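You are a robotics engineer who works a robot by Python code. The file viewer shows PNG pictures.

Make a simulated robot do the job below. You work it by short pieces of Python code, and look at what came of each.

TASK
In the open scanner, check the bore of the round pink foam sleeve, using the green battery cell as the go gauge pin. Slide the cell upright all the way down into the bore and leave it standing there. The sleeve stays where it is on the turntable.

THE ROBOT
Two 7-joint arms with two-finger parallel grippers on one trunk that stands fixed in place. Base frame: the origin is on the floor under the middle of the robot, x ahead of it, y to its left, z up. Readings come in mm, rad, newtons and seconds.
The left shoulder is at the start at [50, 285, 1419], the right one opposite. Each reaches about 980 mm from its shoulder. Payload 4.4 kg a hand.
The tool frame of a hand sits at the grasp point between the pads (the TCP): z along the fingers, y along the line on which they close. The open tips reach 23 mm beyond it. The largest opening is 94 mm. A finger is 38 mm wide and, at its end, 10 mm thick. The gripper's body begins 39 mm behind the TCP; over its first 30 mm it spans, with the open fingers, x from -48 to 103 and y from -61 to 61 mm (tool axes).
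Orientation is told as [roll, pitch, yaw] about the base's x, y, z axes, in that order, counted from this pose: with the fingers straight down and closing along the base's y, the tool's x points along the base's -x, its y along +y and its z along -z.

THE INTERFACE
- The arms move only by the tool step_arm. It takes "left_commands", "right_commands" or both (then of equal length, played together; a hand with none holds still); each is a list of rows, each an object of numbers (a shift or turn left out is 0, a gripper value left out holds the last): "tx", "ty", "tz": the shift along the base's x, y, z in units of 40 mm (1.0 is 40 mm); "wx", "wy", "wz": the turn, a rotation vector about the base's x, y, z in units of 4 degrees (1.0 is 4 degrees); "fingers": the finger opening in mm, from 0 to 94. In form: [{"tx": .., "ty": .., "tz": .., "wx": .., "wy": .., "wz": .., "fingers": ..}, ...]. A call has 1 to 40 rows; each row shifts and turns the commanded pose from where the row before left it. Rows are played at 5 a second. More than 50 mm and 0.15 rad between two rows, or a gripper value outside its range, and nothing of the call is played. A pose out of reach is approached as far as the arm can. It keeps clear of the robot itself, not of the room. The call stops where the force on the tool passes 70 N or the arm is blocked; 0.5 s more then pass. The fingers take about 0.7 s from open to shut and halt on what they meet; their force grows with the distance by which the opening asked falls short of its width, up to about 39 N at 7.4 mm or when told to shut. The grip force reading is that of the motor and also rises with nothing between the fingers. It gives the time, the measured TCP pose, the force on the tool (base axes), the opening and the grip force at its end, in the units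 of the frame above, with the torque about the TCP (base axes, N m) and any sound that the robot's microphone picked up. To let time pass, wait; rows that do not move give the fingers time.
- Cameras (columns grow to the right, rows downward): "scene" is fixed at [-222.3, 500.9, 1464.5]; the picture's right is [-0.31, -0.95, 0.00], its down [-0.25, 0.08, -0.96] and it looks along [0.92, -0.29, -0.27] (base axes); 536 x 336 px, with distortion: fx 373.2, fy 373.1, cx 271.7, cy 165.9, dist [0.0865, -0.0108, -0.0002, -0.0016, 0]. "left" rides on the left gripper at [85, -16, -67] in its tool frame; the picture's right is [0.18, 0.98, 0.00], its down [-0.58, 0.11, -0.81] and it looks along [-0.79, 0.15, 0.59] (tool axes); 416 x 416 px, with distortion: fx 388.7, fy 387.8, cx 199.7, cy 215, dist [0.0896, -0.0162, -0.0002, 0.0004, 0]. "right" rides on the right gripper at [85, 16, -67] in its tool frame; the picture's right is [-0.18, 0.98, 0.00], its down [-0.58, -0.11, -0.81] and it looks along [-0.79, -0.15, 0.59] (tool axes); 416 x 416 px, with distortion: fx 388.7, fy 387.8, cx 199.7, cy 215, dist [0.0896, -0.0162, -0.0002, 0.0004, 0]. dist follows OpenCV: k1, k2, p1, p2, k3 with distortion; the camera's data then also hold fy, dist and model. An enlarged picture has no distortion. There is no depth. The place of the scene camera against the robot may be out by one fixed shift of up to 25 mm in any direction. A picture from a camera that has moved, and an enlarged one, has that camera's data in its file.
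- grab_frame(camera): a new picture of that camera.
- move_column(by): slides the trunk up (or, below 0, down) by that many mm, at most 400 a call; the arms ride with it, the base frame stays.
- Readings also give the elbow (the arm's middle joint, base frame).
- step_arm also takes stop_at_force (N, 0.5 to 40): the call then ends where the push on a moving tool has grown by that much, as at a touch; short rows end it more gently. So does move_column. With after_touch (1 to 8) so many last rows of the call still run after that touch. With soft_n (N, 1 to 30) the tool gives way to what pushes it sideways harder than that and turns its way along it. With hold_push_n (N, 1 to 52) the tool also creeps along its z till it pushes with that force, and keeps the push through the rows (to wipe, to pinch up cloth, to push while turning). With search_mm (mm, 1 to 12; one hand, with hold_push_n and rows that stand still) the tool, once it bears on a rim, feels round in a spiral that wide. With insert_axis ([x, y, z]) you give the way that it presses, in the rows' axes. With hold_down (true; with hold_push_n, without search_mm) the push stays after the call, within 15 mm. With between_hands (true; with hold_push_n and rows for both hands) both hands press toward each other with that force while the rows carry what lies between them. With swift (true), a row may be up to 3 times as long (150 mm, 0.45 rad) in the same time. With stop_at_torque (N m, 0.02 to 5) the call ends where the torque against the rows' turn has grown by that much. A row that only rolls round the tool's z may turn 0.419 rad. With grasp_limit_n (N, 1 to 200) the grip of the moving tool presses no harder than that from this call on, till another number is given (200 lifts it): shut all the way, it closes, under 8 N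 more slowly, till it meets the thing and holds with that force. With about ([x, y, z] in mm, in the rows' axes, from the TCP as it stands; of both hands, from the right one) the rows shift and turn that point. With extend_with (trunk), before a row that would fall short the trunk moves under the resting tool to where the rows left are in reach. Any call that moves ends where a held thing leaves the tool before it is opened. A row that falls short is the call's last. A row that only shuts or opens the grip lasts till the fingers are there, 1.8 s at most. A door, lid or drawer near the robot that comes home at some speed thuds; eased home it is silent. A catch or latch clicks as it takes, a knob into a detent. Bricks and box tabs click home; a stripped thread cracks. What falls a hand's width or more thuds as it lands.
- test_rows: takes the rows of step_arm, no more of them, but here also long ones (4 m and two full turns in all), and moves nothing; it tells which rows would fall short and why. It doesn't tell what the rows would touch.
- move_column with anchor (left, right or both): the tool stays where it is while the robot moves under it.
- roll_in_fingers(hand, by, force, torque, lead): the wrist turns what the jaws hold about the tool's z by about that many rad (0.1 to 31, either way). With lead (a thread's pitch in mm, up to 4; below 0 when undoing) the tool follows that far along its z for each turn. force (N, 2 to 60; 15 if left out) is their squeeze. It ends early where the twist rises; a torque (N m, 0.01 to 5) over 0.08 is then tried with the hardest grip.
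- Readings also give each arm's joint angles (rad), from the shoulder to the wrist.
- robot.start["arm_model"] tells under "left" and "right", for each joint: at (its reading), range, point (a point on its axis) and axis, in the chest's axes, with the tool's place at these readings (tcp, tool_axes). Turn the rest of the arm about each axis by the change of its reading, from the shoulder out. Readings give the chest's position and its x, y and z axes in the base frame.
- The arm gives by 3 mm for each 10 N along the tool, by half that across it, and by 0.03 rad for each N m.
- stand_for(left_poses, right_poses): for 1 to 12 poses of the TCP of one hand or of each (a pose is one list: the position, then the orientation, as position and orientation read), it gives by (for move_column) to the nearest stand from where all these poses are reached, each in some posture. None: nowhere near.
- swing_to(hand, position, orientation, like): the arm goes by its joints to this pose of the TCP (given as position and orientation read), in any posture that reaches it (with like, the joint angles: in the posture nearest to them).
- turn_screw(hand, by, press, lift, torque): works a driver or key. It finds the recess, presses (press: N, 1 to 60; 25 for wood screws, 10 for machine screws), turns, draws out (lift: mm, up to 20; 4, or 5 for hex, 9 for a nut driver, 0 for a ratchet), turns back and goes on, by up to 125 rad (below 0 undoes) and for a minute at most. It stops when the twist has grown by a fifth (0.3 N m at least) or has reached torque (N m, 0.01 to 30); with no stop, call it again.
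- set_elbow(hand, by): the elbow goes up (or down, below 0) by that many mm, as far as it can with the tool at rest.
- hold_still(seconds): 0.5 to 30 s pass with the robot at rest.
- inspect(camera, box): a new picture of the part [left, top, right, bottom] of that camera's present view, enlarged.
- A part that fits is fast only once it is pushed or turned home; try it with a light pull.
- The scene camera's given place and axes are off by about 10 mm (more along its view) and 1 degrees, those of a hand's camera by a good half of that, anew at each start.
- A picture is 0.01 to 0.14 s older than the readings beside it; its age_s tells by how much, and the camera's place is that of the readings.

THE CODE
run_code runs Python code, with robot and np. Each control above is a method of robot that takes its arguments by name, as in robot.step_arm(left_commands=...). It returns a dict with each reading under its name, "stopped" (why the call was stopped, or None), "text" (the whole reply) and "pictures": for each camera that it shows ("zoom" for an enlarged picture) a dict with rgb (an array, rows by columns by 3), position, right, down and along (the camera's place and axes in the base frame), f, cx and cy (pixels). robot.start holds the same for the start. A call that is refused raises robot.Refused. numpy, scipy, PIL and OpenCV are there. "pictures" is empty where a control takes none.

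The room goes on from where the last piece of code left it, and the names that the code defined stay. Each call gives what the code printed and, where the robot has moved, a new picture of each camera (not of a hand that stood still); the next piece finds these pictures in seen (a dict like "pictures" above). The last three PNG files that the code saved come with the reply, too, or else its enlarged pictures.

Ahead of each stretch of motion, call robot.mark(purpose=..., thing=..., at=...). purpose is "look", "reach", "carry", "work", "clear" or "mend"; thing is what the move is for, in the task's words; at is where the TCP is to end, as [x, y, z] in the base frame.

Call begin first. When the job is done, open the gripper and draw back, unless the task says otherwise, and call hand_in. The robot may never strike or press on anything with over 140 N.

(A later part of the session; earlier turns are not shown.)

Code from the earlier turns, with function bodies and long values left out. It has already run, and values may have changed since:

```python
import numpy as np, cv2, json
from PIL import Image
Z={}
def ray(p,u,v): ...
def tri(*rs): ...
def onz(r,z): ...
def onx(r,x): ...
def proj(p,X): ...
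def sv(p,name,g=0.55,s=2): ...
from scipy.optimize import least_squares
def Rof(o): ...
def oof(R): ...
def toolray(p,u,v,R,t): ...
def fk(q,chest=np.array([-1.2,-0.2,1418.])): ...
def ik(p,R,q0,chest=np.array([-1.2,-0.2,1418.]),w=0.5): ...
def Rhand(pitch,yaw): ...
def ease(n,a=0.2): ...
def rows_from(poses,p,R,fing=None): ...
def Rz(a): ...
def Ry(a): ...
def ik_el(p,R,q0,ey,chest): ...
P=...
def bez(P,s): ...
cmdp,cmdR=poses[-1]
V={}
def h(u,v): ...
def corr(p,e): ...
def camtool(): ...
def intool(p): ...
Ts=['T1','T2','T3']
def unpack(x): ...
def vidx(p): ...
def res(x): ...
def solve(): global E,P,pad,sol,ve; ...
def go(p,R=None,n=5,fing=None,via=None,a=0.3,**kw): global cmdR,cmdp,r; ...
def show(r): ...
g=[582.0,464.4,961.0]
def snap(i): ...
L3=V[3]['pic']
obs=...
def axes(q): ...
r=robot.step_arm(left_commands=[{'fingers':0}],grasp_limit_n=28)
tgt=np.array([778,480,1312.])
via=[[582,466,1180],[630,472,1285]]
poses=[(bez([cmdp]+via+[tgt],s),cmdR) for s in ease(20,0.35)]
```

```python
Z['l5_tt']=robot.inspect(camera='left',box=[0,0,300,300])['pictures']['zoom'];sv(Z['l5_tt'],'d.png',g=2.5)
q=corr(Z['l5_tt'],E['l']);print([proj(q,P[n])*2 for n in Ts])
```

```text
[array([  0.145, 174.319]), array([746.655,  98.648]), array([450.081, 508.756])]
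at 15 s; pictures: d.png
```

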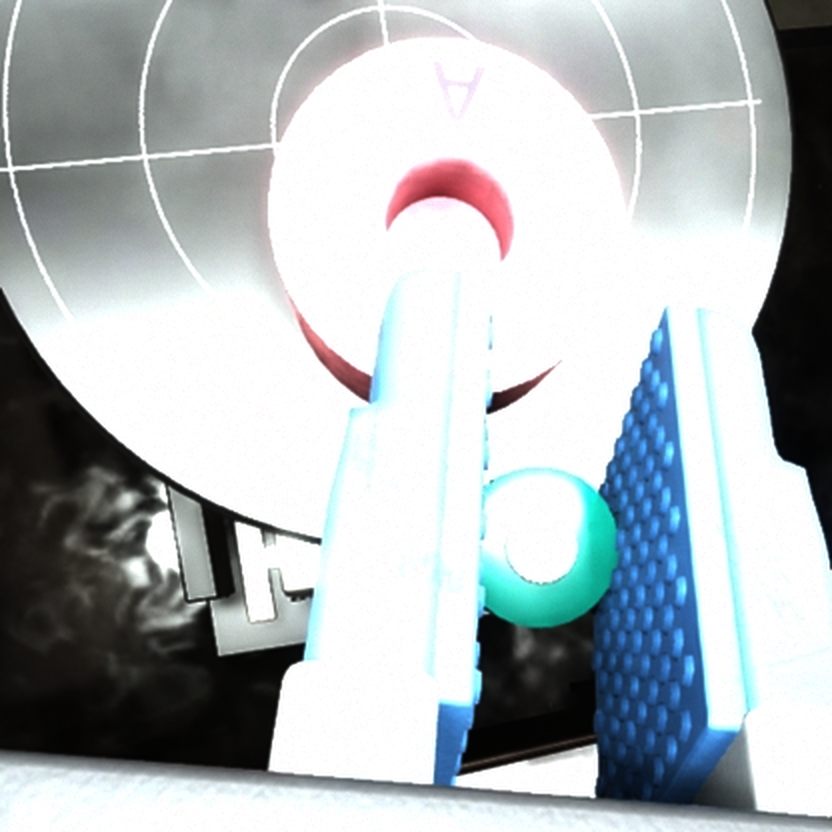

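```python
obs+=[('l',Z['l5_tt'],'T1',h(11.5,169.5),.7),('l',Z['l5_tt'],'T2',h(750,102.5),.7)]
solve();print(ve)
e5=E['l']+ve[4]
def circ(pts):
    pts=np.array(pts)[:,:2];s=least_squares(lambda c:np.linalg.norm(pts-c[:2],axis=1)-c[2],np.r_[pts.mean(0),10]);return s.x.round(2),np.abs(s.fun).max().round(2)
def oz(r,z):
    o,d=r;return o+d*(z-o[2])/d[2]
zt=P['T1'][2]
sc=corr(Z['s2_sl'],E['s']);fb=oz(ray(sc,*h(535,428)),zt);ft=onx(ray(sc,*h(527,229)),fb[0]);print(fb,ft)
qa=corr(Z['l5_sl'],e5);qb=corr(Z['l5_bore'],e5)
rim=[(74,385),(88,283),(300,71),(400,56),(478,66),(690,208),(757,410),(651,657),(500,736),(270,704),(108,537)]
base=[(267,754),(494,778),(145,635),(200,711),(580,736)]
bore=[(155,492),(147,440),(172,320),(260,210),(430,165),(560,212),(655,305),(696,460),(677,565),(640,622)]
floor=[(157,488),(210,405),(290,353),(380,336),(470,353),(560,410),(620,500),(639,600)]
for z in (ft[2]-3,ft[2],ft[2]+3):
    print(z,'rim',circ([oz(ray(qa,*h(*p)),z) for p in rim]),'bore',circ([oz(ray(qb,*h(*p)),z) for p in bore]))
print('base',circ([oz(ray(qa,*h(*p)),zt) for p in base]))
for z in (zt,zt+4,zt+8,zt+12): print(z,'floor',circ([oz(ray(qb,*h(*p)),z) for p in floor]))
q3=corr(L3,E['l']+ve[3]);cellcam={n:axes(q3).T@(P[n]-q3['position'])+np.array([0.5,-0.05,0]) for n in('top','bot')}
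q5=corr(V[5]['pic'],e5)
print({n:q5['position']+axes(q5)@cellcam[n] for n in cellcam})
print(V[5]['pic']['position'],Z['l5_sl']['position'],Z['l5_tt']['position'])
im=Image.fromarray(V[5]['pic']['rgb']).crop((85,5,240,160)).resize((930,930),Image.BICUBIC).point(lambda v:255*(v/255)**2);im.save('a.png')
```

```text
cost 20.872949716122314 147 {'l': array([-0.443, -1.713, -5.416, -0.002,  0.006, -0.002]), 's': array([-11.041, -14.703, -16.336,   0.003,  -0.015,  -0.016])} [ 18.466   0.555  23.281 -27.492]
{'top': array([584.9, 463.7, 951.2]), 'bot': array([584.9, 463.7, 887.3]), 'a': array([589.4, 485. , 887.3]), 'b': array([597.3, 529. , 887.3]), 'c': array([576. , 390.9, 887.3]), 'd': array([581.6, 364.1, 887.3]), 'e': array([610.2, 283.4, 887.3]), 'f': array([610.9, 557.7, 887.3]), 'g': array([584.6, 355.5, 887.3]), 'T1': array([ 867.2,  556.1, 1197.5]), 'T2': array([ 867.7,  405.9, 1197.5]), 'T3': array([ 791.9,  480.6, 1197.5])}
sd [0.227 0.855 1.452 0.002 0.002 0.002 6.058 5.981 2.865 0.005 0.006 0.003 1.708 0.553 1.655 0.785 0.42  0.288 0.339 0.896 1.103] [1.136 0.73  1.107 0.76  1.383 0.708]
2.7790350031899282 10
[[ 0.015 -0.054  0.061  0.001  0.001  0.002]
 [-0.061 -0.049  0.581 -0.001 -0.001  0.001]
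 [ 0.211  0.351 -0.22  -0.002  0.001  0.001]
 [-0.024 -0.289 -0.205  0.001  0.    -0.001]
 [-0.091 -0.003 -0.221  0.001 -0.001 -0.001]]
[ 812.141  479.662 1197.492] [ 812.1  479.  1235.5]
1232.5 rim (array([839.69, 476.6 ,  30.79]), np.float64(0.16)) bore (array([839.02, 476.81,  11.2 ]), np.float64(0.08))
1235.5 rim (array([838.83, 476.92,  30.31]), np.float64(0.16)) bore (array([838.18, 477.12,  11.03]), np.float64(0.08))
1238.5 rim (array([837.97, 477.23,  29.84]), np.float64(0.15)) bore (array([837.33, 477.44,  10.86]), np.float64(0.08))
base (array([840.04, 476.5 ,  31.45]), np.float64(0.31))
1197.4917265922277 floor (array([842.28, 475.73,  11.99]), np.float64(0.03))
1201.4917265922277 floor (array([841.26, 476.11,  11.78]), np.float64(0.03))
1205.4917265922277 floor (array([840.25, 476.48,  11.57]), np.float64(0.03))
1209.4917265922277 floor (array([839.24, 476.85,  11.36]), np.float64(0.03))
{'top': array([ 782.303,  479.292, 1301.736]), 'bot': array([ 782.254,  479.345, 1237.838])}
[ 782.4  495.9 1420.3] [ 782.4  495.9 1420.3] [ 782.4  495.9 1420.3]
at 15 s; pictures: a.png
```

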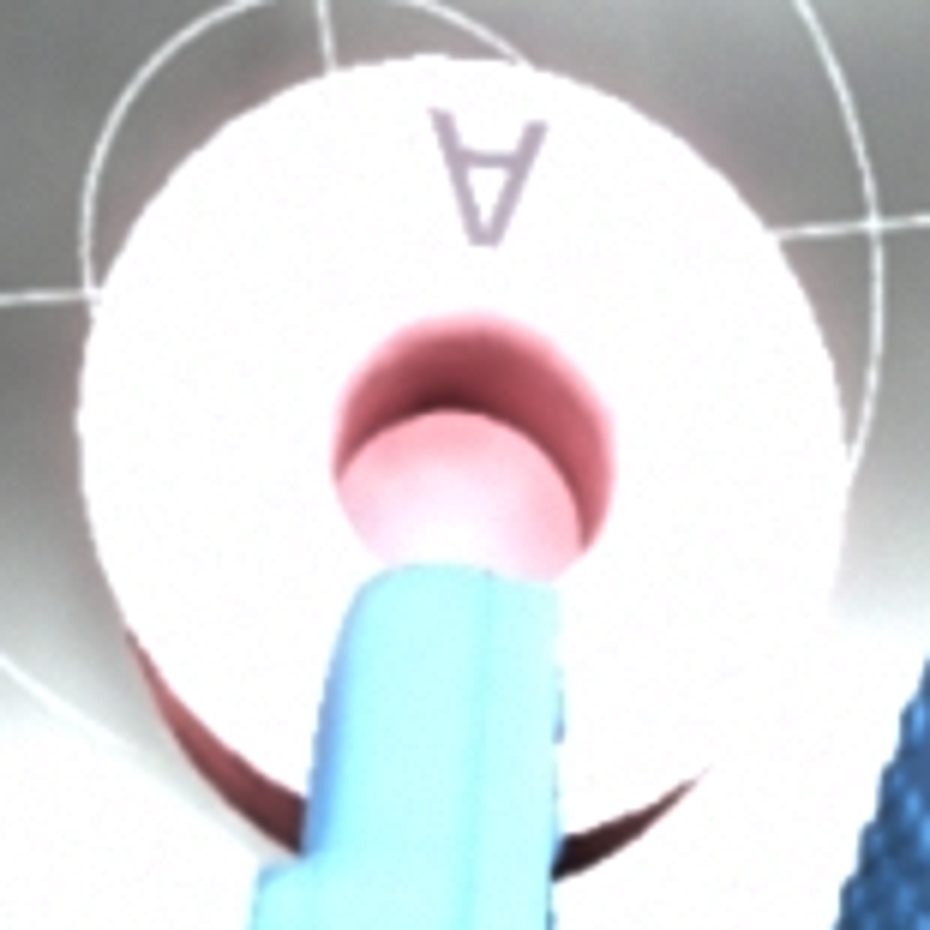

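```python
tgt=[834.3,477.7,1317]
robot.mark(purpose='carry',thing='green battery cell',at=tgt)
go(tgt,n=6,via=[[786,480,1328],[828,478,1326]])
snap(6)
q6=corr(V[6]['pic'],E['l']);print({n:q6['position']+axes(q6)@cellcam[n] for n in cellcam})
Z['l6_sl']=robot.inspect(camera='left',box=[95,115,265,285])['pictures']['zoom'];sv(Z['l6_sl'],'a.png',g=3)
im=Image.fromarray(V[6]['pic']['rgb']).crop((95,115,265,285)).resize((850,850),Image.BICUBIC).point(lambda v:255*(v/255)**3);im.save('b.png')
Z['l6_tt']=robot.inspect(camera='left',box=[0,0,320,320])['pictures']['zoom'];sv(Z['l6_tt'],'c.png',g=2.5)
```

```text
{'stopped': None, 't': 16.1, 'left_position': [835.3, 478.3, 1315.8], 'left_orientation': [0.005, 0.91, 2.884], 'left_contact_force': [1.4, 0.0, -0.8], 'left_torque': [-0.02, -0.01, 0.01], 'left_opening': 17.6, 'left_finger_force': 25.9, 'left_joint angles': [1.119, 0.785, -0.744, 1.204, -2.011, 0.981, -0.063], 'left_elbow': [328.1, 569.1, 1297.2], "left joints allow a turn about the tool's z of": [2.967, -3.491], 'chest position': [-1.1, -0.1, 1417.7]}
orient err [-0.004 -0.002  0.   ]
cam in tool [ 85.966 -15.412 -68.233]
{'top': array([ 838.113,  476.916, 1306.755]), 'bot': array([ 838.037,  476.885, 1242.856])}
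at 16 s; pictures: scene, left, a.png, b.png, c.png
```

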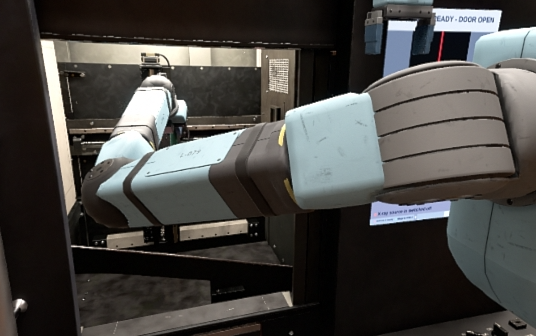

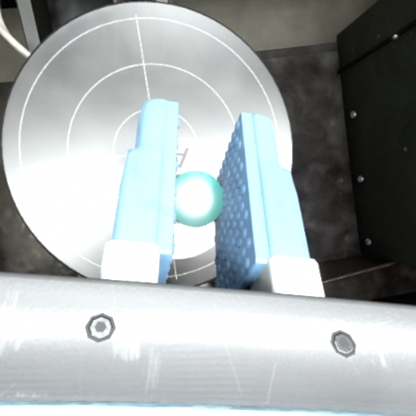

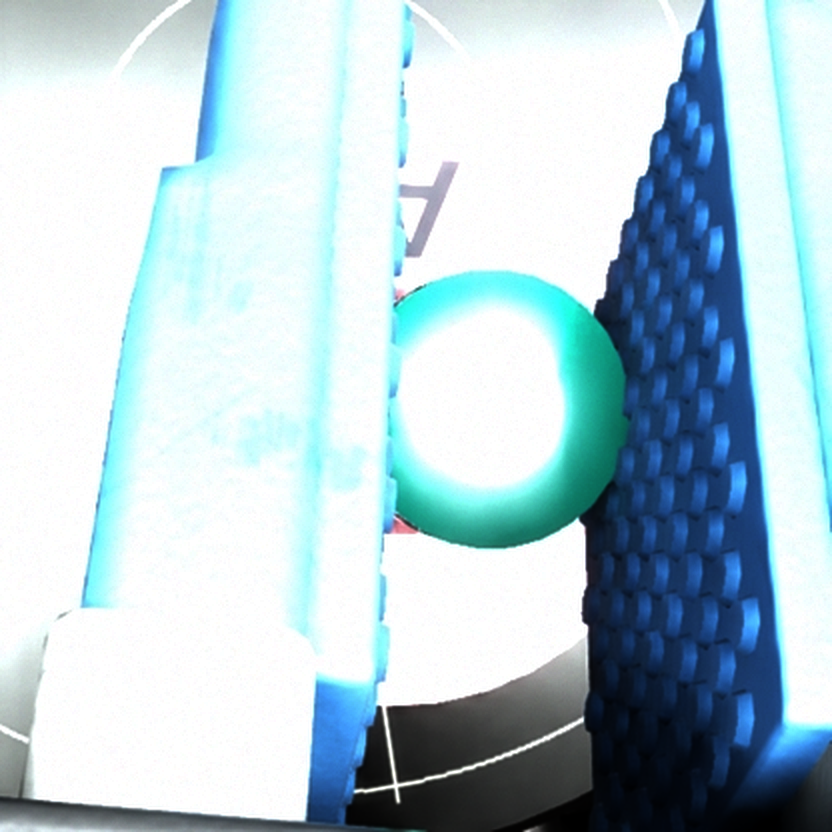

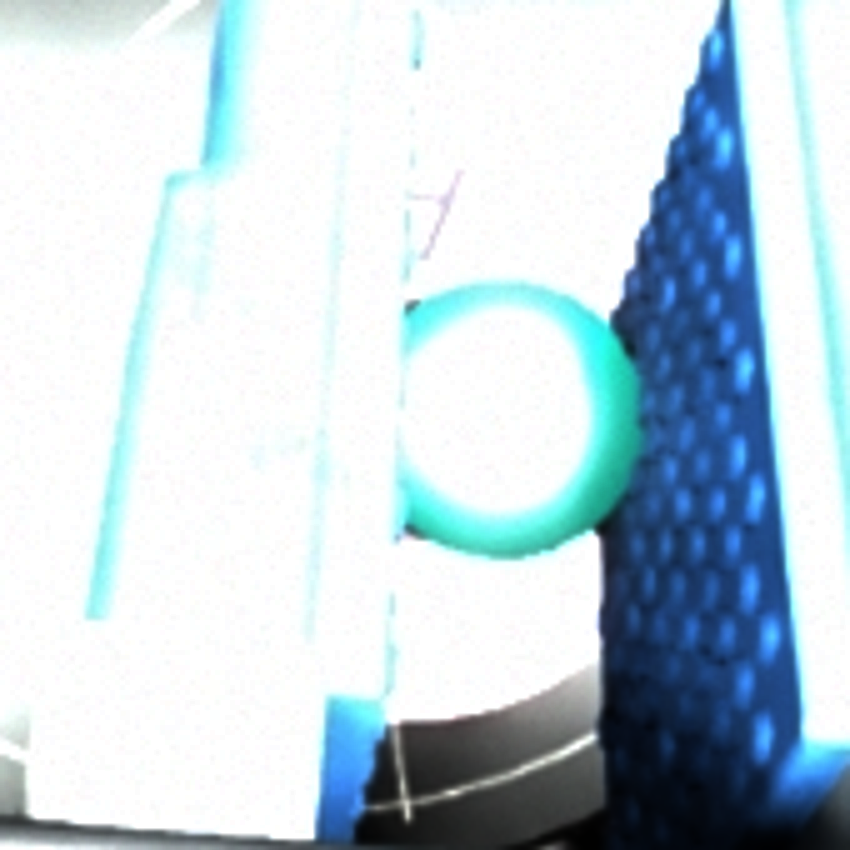

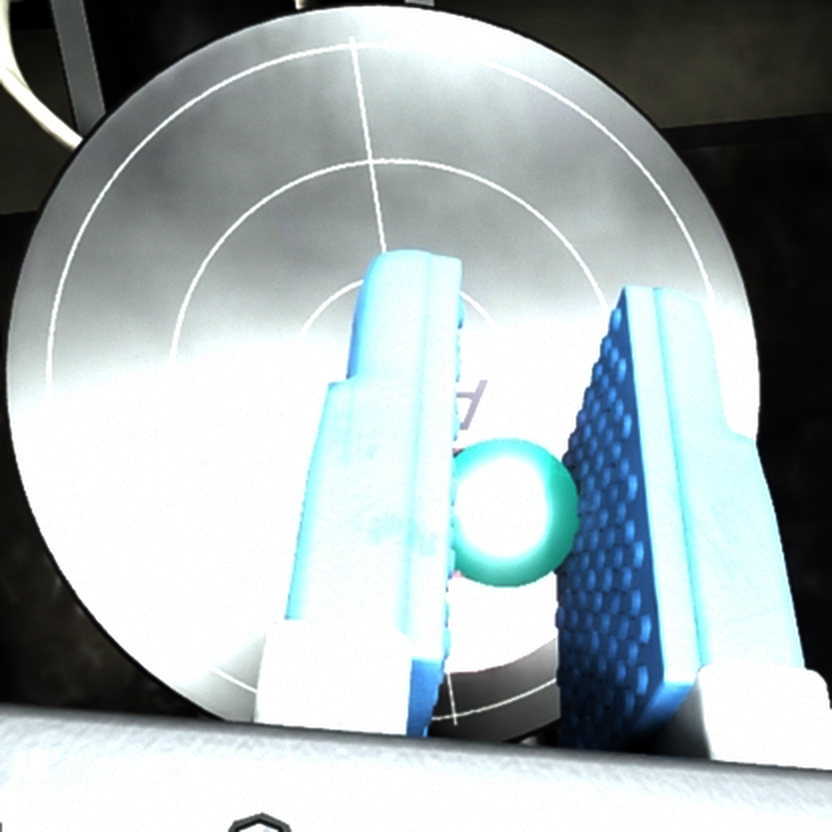

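```python
q6z=corr(Z['l6_sl'],E['l'])
for a5,a6 in (((490,112),(459,162)),((447,218),(421,257))):
    print(tri(ray(qa,*h(*a5)),ray(q6z,*h(*a6))),oz(ray(qa,*h(*a5)),1235.5),oz(ray(q6z,*h(*a6)),1235.5))
for p in ((400,289),(405,534),(390,707),(480,695),(583,640)):
    X=oz(ray(q6z,*h(*p)),1235.5);print(X,np.linalg.norm(X[:2]-[838.04,476.89]))
print(oz(ray(q6z,*h(396,787)),zt),P['T3'])
sv(robot.inspect(camera='scene',box=[140,100,220,150])['pictures']['zoom'],'a.png',g=0.7)
```

```text
(array([ 862. ,  467.4, 1239.3]), [0.5, 0.5]) [ 863.539  467.241 1235.5  ] [ 862.402  466.337 1235.5  ]
(array([ 853. ,  472.6, 1239.9]), [0.4, 0.4]) [ 854.657  472.428 1235.5  ] [ 853.312  471.629 1235.5  ]
[ 850.367  474.244 1235.5  ] 12.60818938400906
[ 825.441  477.393 1235.5  ] 12.609451479050248
[ 807.997  481.529 1235.5  ] 30.399381041281384
[ 807.673  472.108 1235.5  ] 30.741431298191664
[ 811.591  460.544 1235.5  ] 31.092712035186498
[ 791.747  479.674 1197.492] [ 791.876  480.599 1197.492]
at 16 s; pictures: a.png
```

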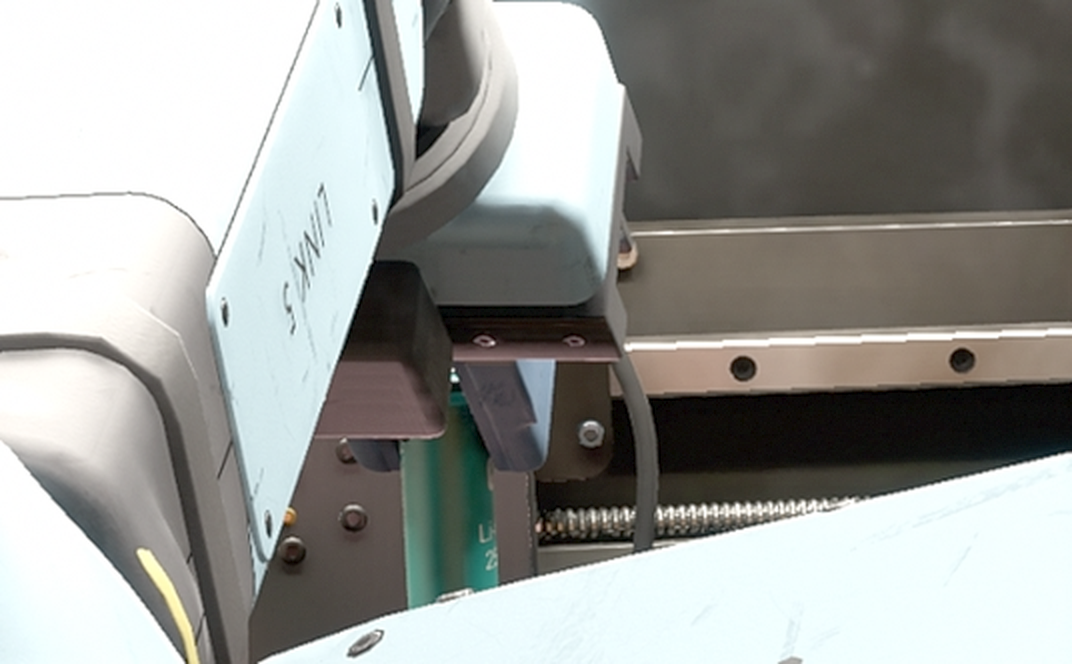

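```python
robot.mark(purpose='work',thing='green battery cell into the bore of the pink foam sleeve',at=[834.1,477.1,1287])
dz=[2,2.5,2.5,3,3,4,4,3,2]+[1.0]*11
rows=[dict(tz=-d/40) for d in dz]
for k in (0,1): rows[k].update(tx=-0.1/40,ty=-0.3/40)
r=robot.step_arm(left_commands=rows,stop_at_force=3);print(r['text'])
snap(7)
q7=corr(V[7]['pic'],E['l']);print({n:q7['position']+axes(q7)@cellcam[n] for n in cellcam})
Z['l7_cell']=robot.inspect(camera='left',box=[135,150,245,260])['pictures']['zoom'];sv(Z['l7_cell'],'a.png',g=2)
Z['l7_sl']=robot.inspect(camera='left',box=[95,115,265,285])['pictures']['zoom'];sv(Z['l7_sl'],'b.png',g=3)
```

```text
t: 19.9
left_position: [834.8, 477.6, 1285.7]
left_orientation: [0.003, 0.911, 2.884]
left_contact_force: [-0.4, -0.1, 1.1]
left_torque: [-0.02, 0.01, 0.01]
left_opening: 17.6
left_finger_force: 26.4
left_joint angles: [1.077, 0.784, -0.747, 1.204, -2.016, 0.935, -0.066]
left_elbow: [325.7, 572.1, 1286.7]
right_position: [427.0, 65.6, 1526.3]
right_orientation: [0.0, 0.0, 0.001]
right_contact_force: [-0.8, 0.0, -0.4]
right_torque: [-0.01, 0.01, 0.01]
right_opening: 93.9
right_finger_force: 0.0
right_joint angles: [2.204, 0.159, -1.588, 1.667, 2.203, -1.593, 1.51]
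right_elbow: [387.8, -334.1, 1665.0]
left joints allow a turn about the tool's z of: [2.967, -3.665]
trunk travel left (down, up): [-498.0, 65.0]
chest position: [-1.3, -0.3, 1417.7]
chest axes: [[1.0, 0.0, 0.0001], [0.0, 1.0, 0.0001], [-0.0001, -0.0001, 1.0]]
stopped in row 17 (left hand): the force on the tool changed by as much as was asked; the commanded pose now lies on the row's line, as far along as the tool got
cam in tool [ 85.199 -14.532 -69.352]
{'top': array([ 836.04 ,  475.754, 1276.735]), 'bot': array([ 836.037,  475.798, 1212.837])}
at 20 s; pictures: scene, left, a.png, b.png
```

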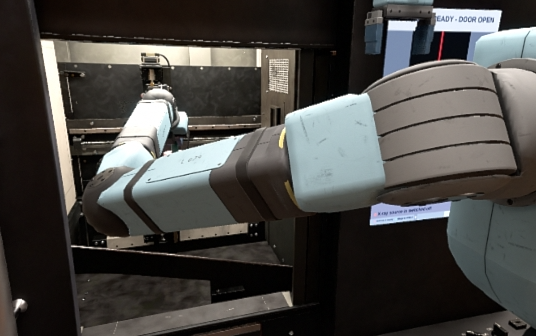

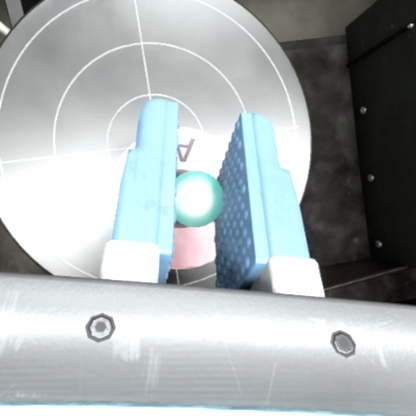

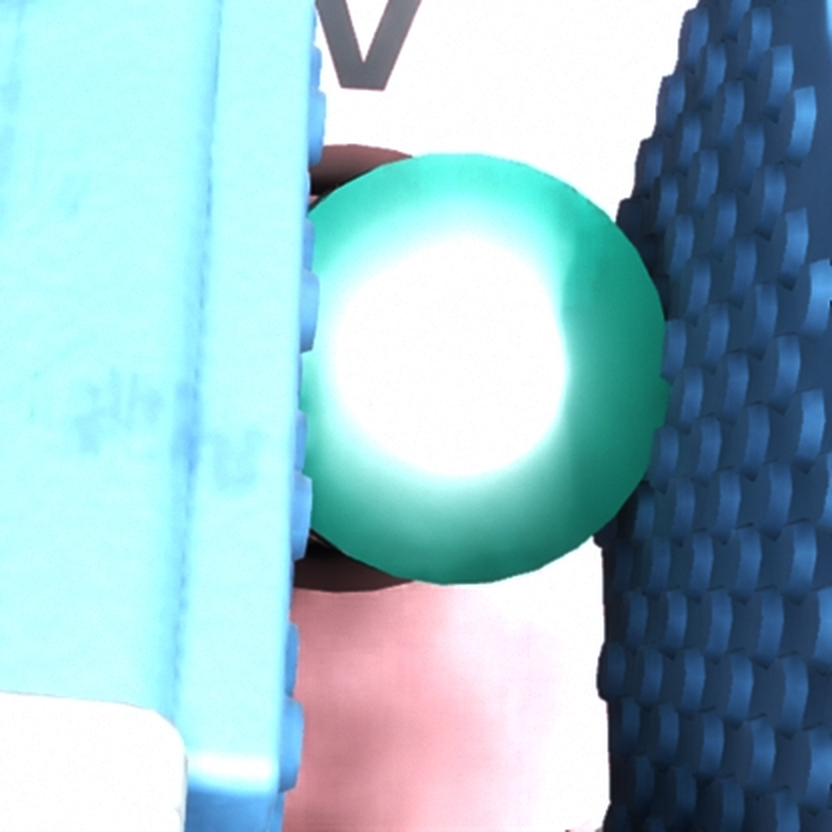

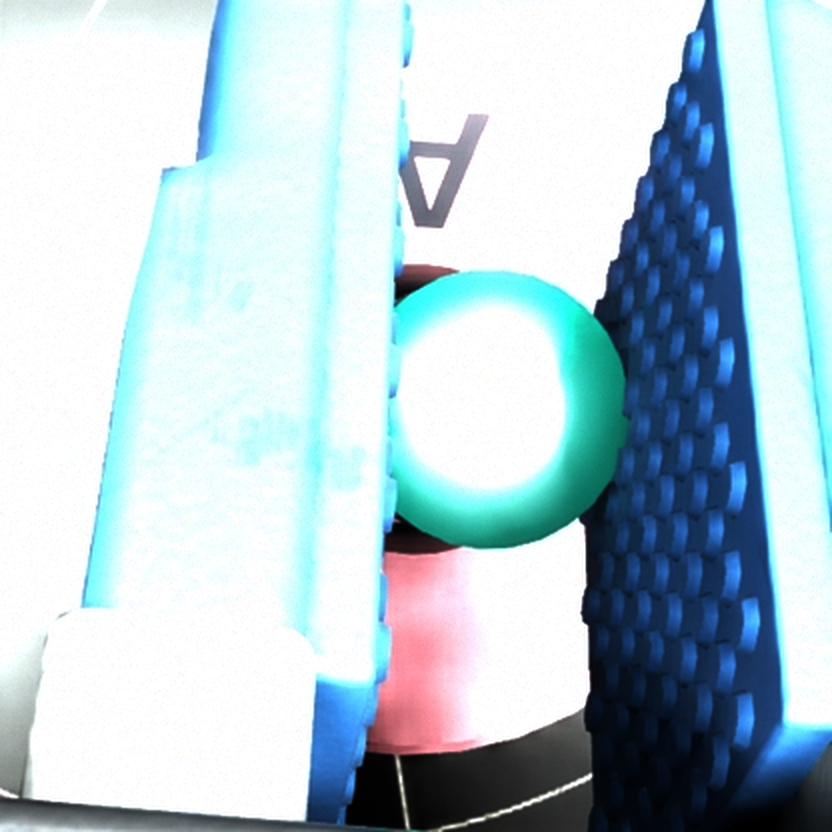

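```python
cmdp=np.array([834.1,477.1,1286.8])
tgt=[772,493.7,1312]
robot.mark(purpose='clear',thing='green battery cell',at=tgt)
r=robot.step_arm(left_commands=[{'fingers':50}]);show(r)
if r['left_opening']>40:
    go(tgt,n=5);snap(8)
    Z['l8']=robot.inspect(camera='left',box=[110,0,280,170])['pictures']['zoom'];sv(Z['l8'],'a.png',g=2)
```

```text
{'stopped': None, 't': 20.7, 'left_position': [834.7, 477.6, 1285.4], 'left_orientation': [0.003, 0.909, 2.883], 'left_contact_force': [0.0, 0.4, -0.7], 'left_mean force': [0.37, -0.29, 0.67], 'left_torque': [-0.03, 0.02, 0.0], 'left_opening': 50.3, 'left_finger_force': 0.0, 'left_joint angles': [1.077, 0.784, -0.747, 1.204, -2.016, 0.935, -0.066], 'left_elbow': [325.7, 572.1, 1286.7], "left joints allow a turn about the tool's z of": [2.967, -3.665], 'chest position': [-1.3, -0.2, 1417.7]}
orient err [-0.002 -0.001  0.001]
{'stopped': None, 't': 22.2, 'left_position': [772.1, 493.3, 1310.5], 'left_orientation': [0.003, 0.909, 2.883], 'left_contact_force': [-0.3, 0.1, -1.0], 'left_torque': [-0.05, 0.01, 0.02], 'left_opening': 50.3, 'left_finger_force': 0.0, 'left_joint angles': [1.004, 0.939, -0.709, 1.431, -1.986, 0.976, 0.03], 'left_elbow': [272.2, 615.0, 1290.7], "left joints allow a turn about the tool's z of": [3.142, -3.665], 'chest position': [-1.0, -0.2, 1417.7]}
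orient err [-0.002 -0.001  0.001]
cam in tool [ 85.557 -15.748 -67.586]
at 22 s; pictures: scene, left, a.png
```

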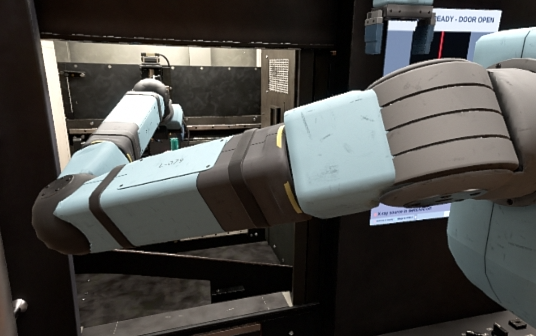

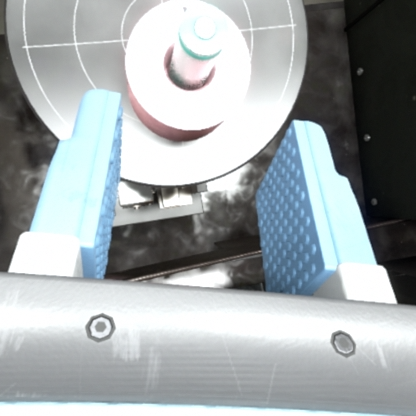

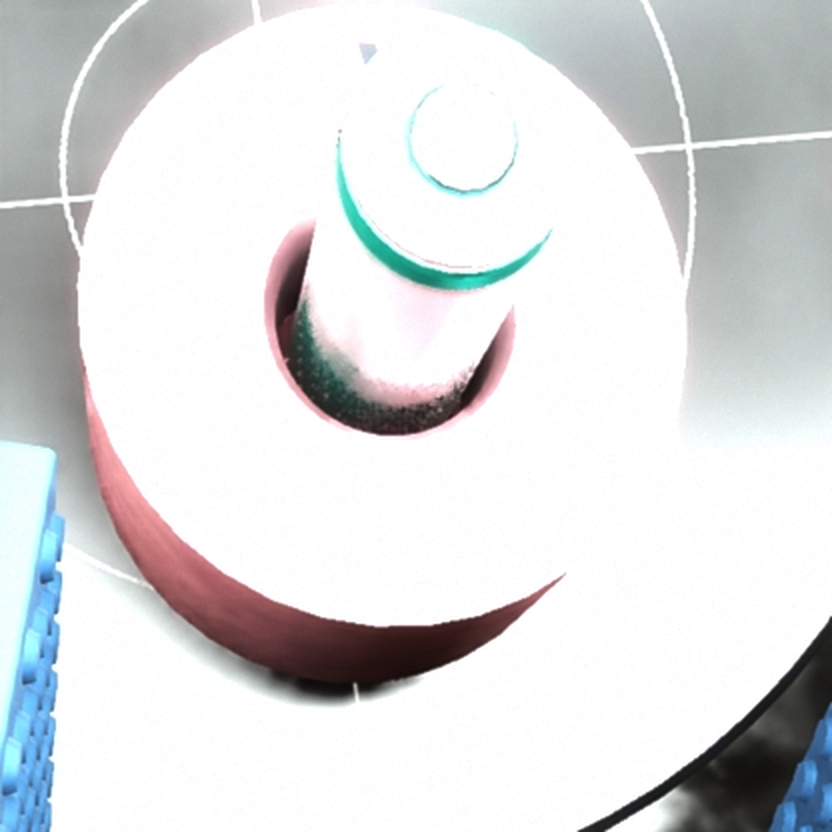

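```python
q8=corr(Z['l8'],E['l'])
print('rim',circ([oz(ray(q8,*h(*p)),1235.5) for p in [(78,310),(93,199),(259,24),(636,151),(686,340),(566,573),(400,626),(200,556)]]))
print('cell top',oz(ray(q8,*h(463,137)),1277.7))
tgt=np.array([500,500,1130.]);via=[[580,510,1290]]
poses=[(bez([cmdp]+via+[tgt],s),cmdR) for s in ease(14,0.3)]
tx=robot.test_rows(left_commands=rows_from(poses,cmdp,cmdR))['text'];print(tx)
if 'every row' in tx:
    robot.mark(purpose='clear',thing='scanner',at=tgt.tolist())
    go(tgt,n=14,via=via)
    sv(robot.inspect(camera='scene',box=[130,125,220,195])['pictures']['zoom'],'a.png',g=1)
```

```text
rim (array([837.51, 476.62,  30.2 ]), np.float64(0.21))
cell top [ 837.047  476.457 1277.7  ]
every row is in reach
{'stopped': None, 't': 25.4, 'left_position': [500.4, 500.3, 1129.0], 'left_orientation': [0.005, 0.909, 2.886], 'left_contact_force': [-0.6, 0.0, 0.9], 'left_torque': [-0.05, 0.01, -0.02], 'left_opening': 50.3, 'left_finger_force': 0.0, 'left_joint angles': [0.283, 1.581, -0.815, 2.072, -2.677, 0.314, 1.004], 'left_elbow': [66.3, 706.6, 1411.9], "left joints allow a turn about the tool's z of": [4.014, -1.92], 'chest position': [-1.2, -0.2, 1417.8]}
orient err [-0.003 -0.001  0.002]
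at 25 s; pictures: scene, left, a.png
```

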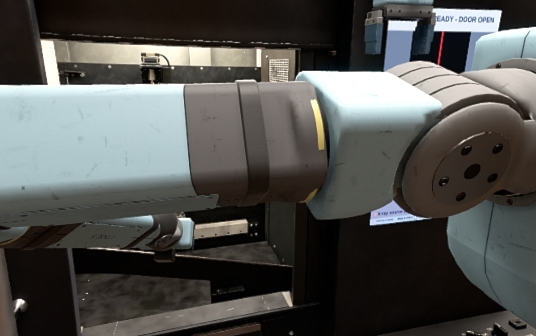

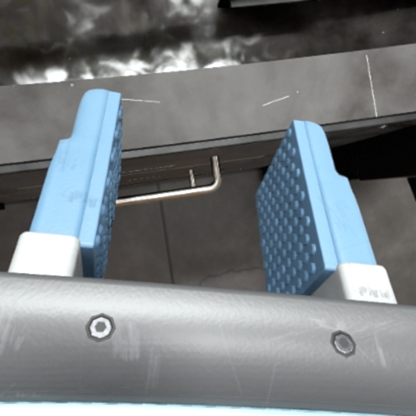

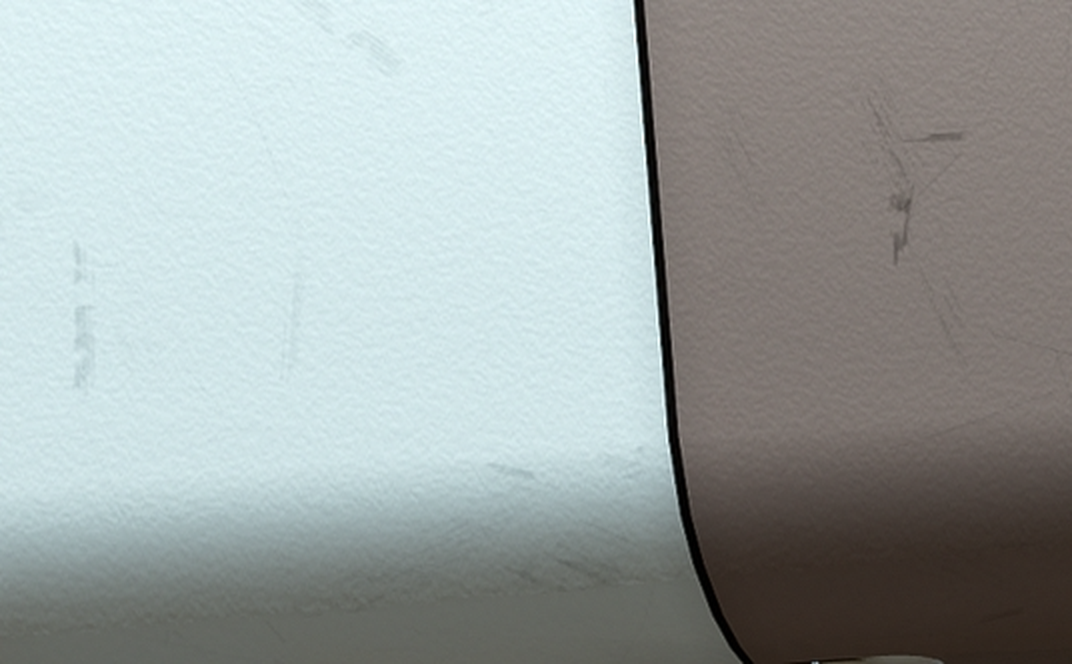

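Request:
hand_in()

```text
Handed in.
```

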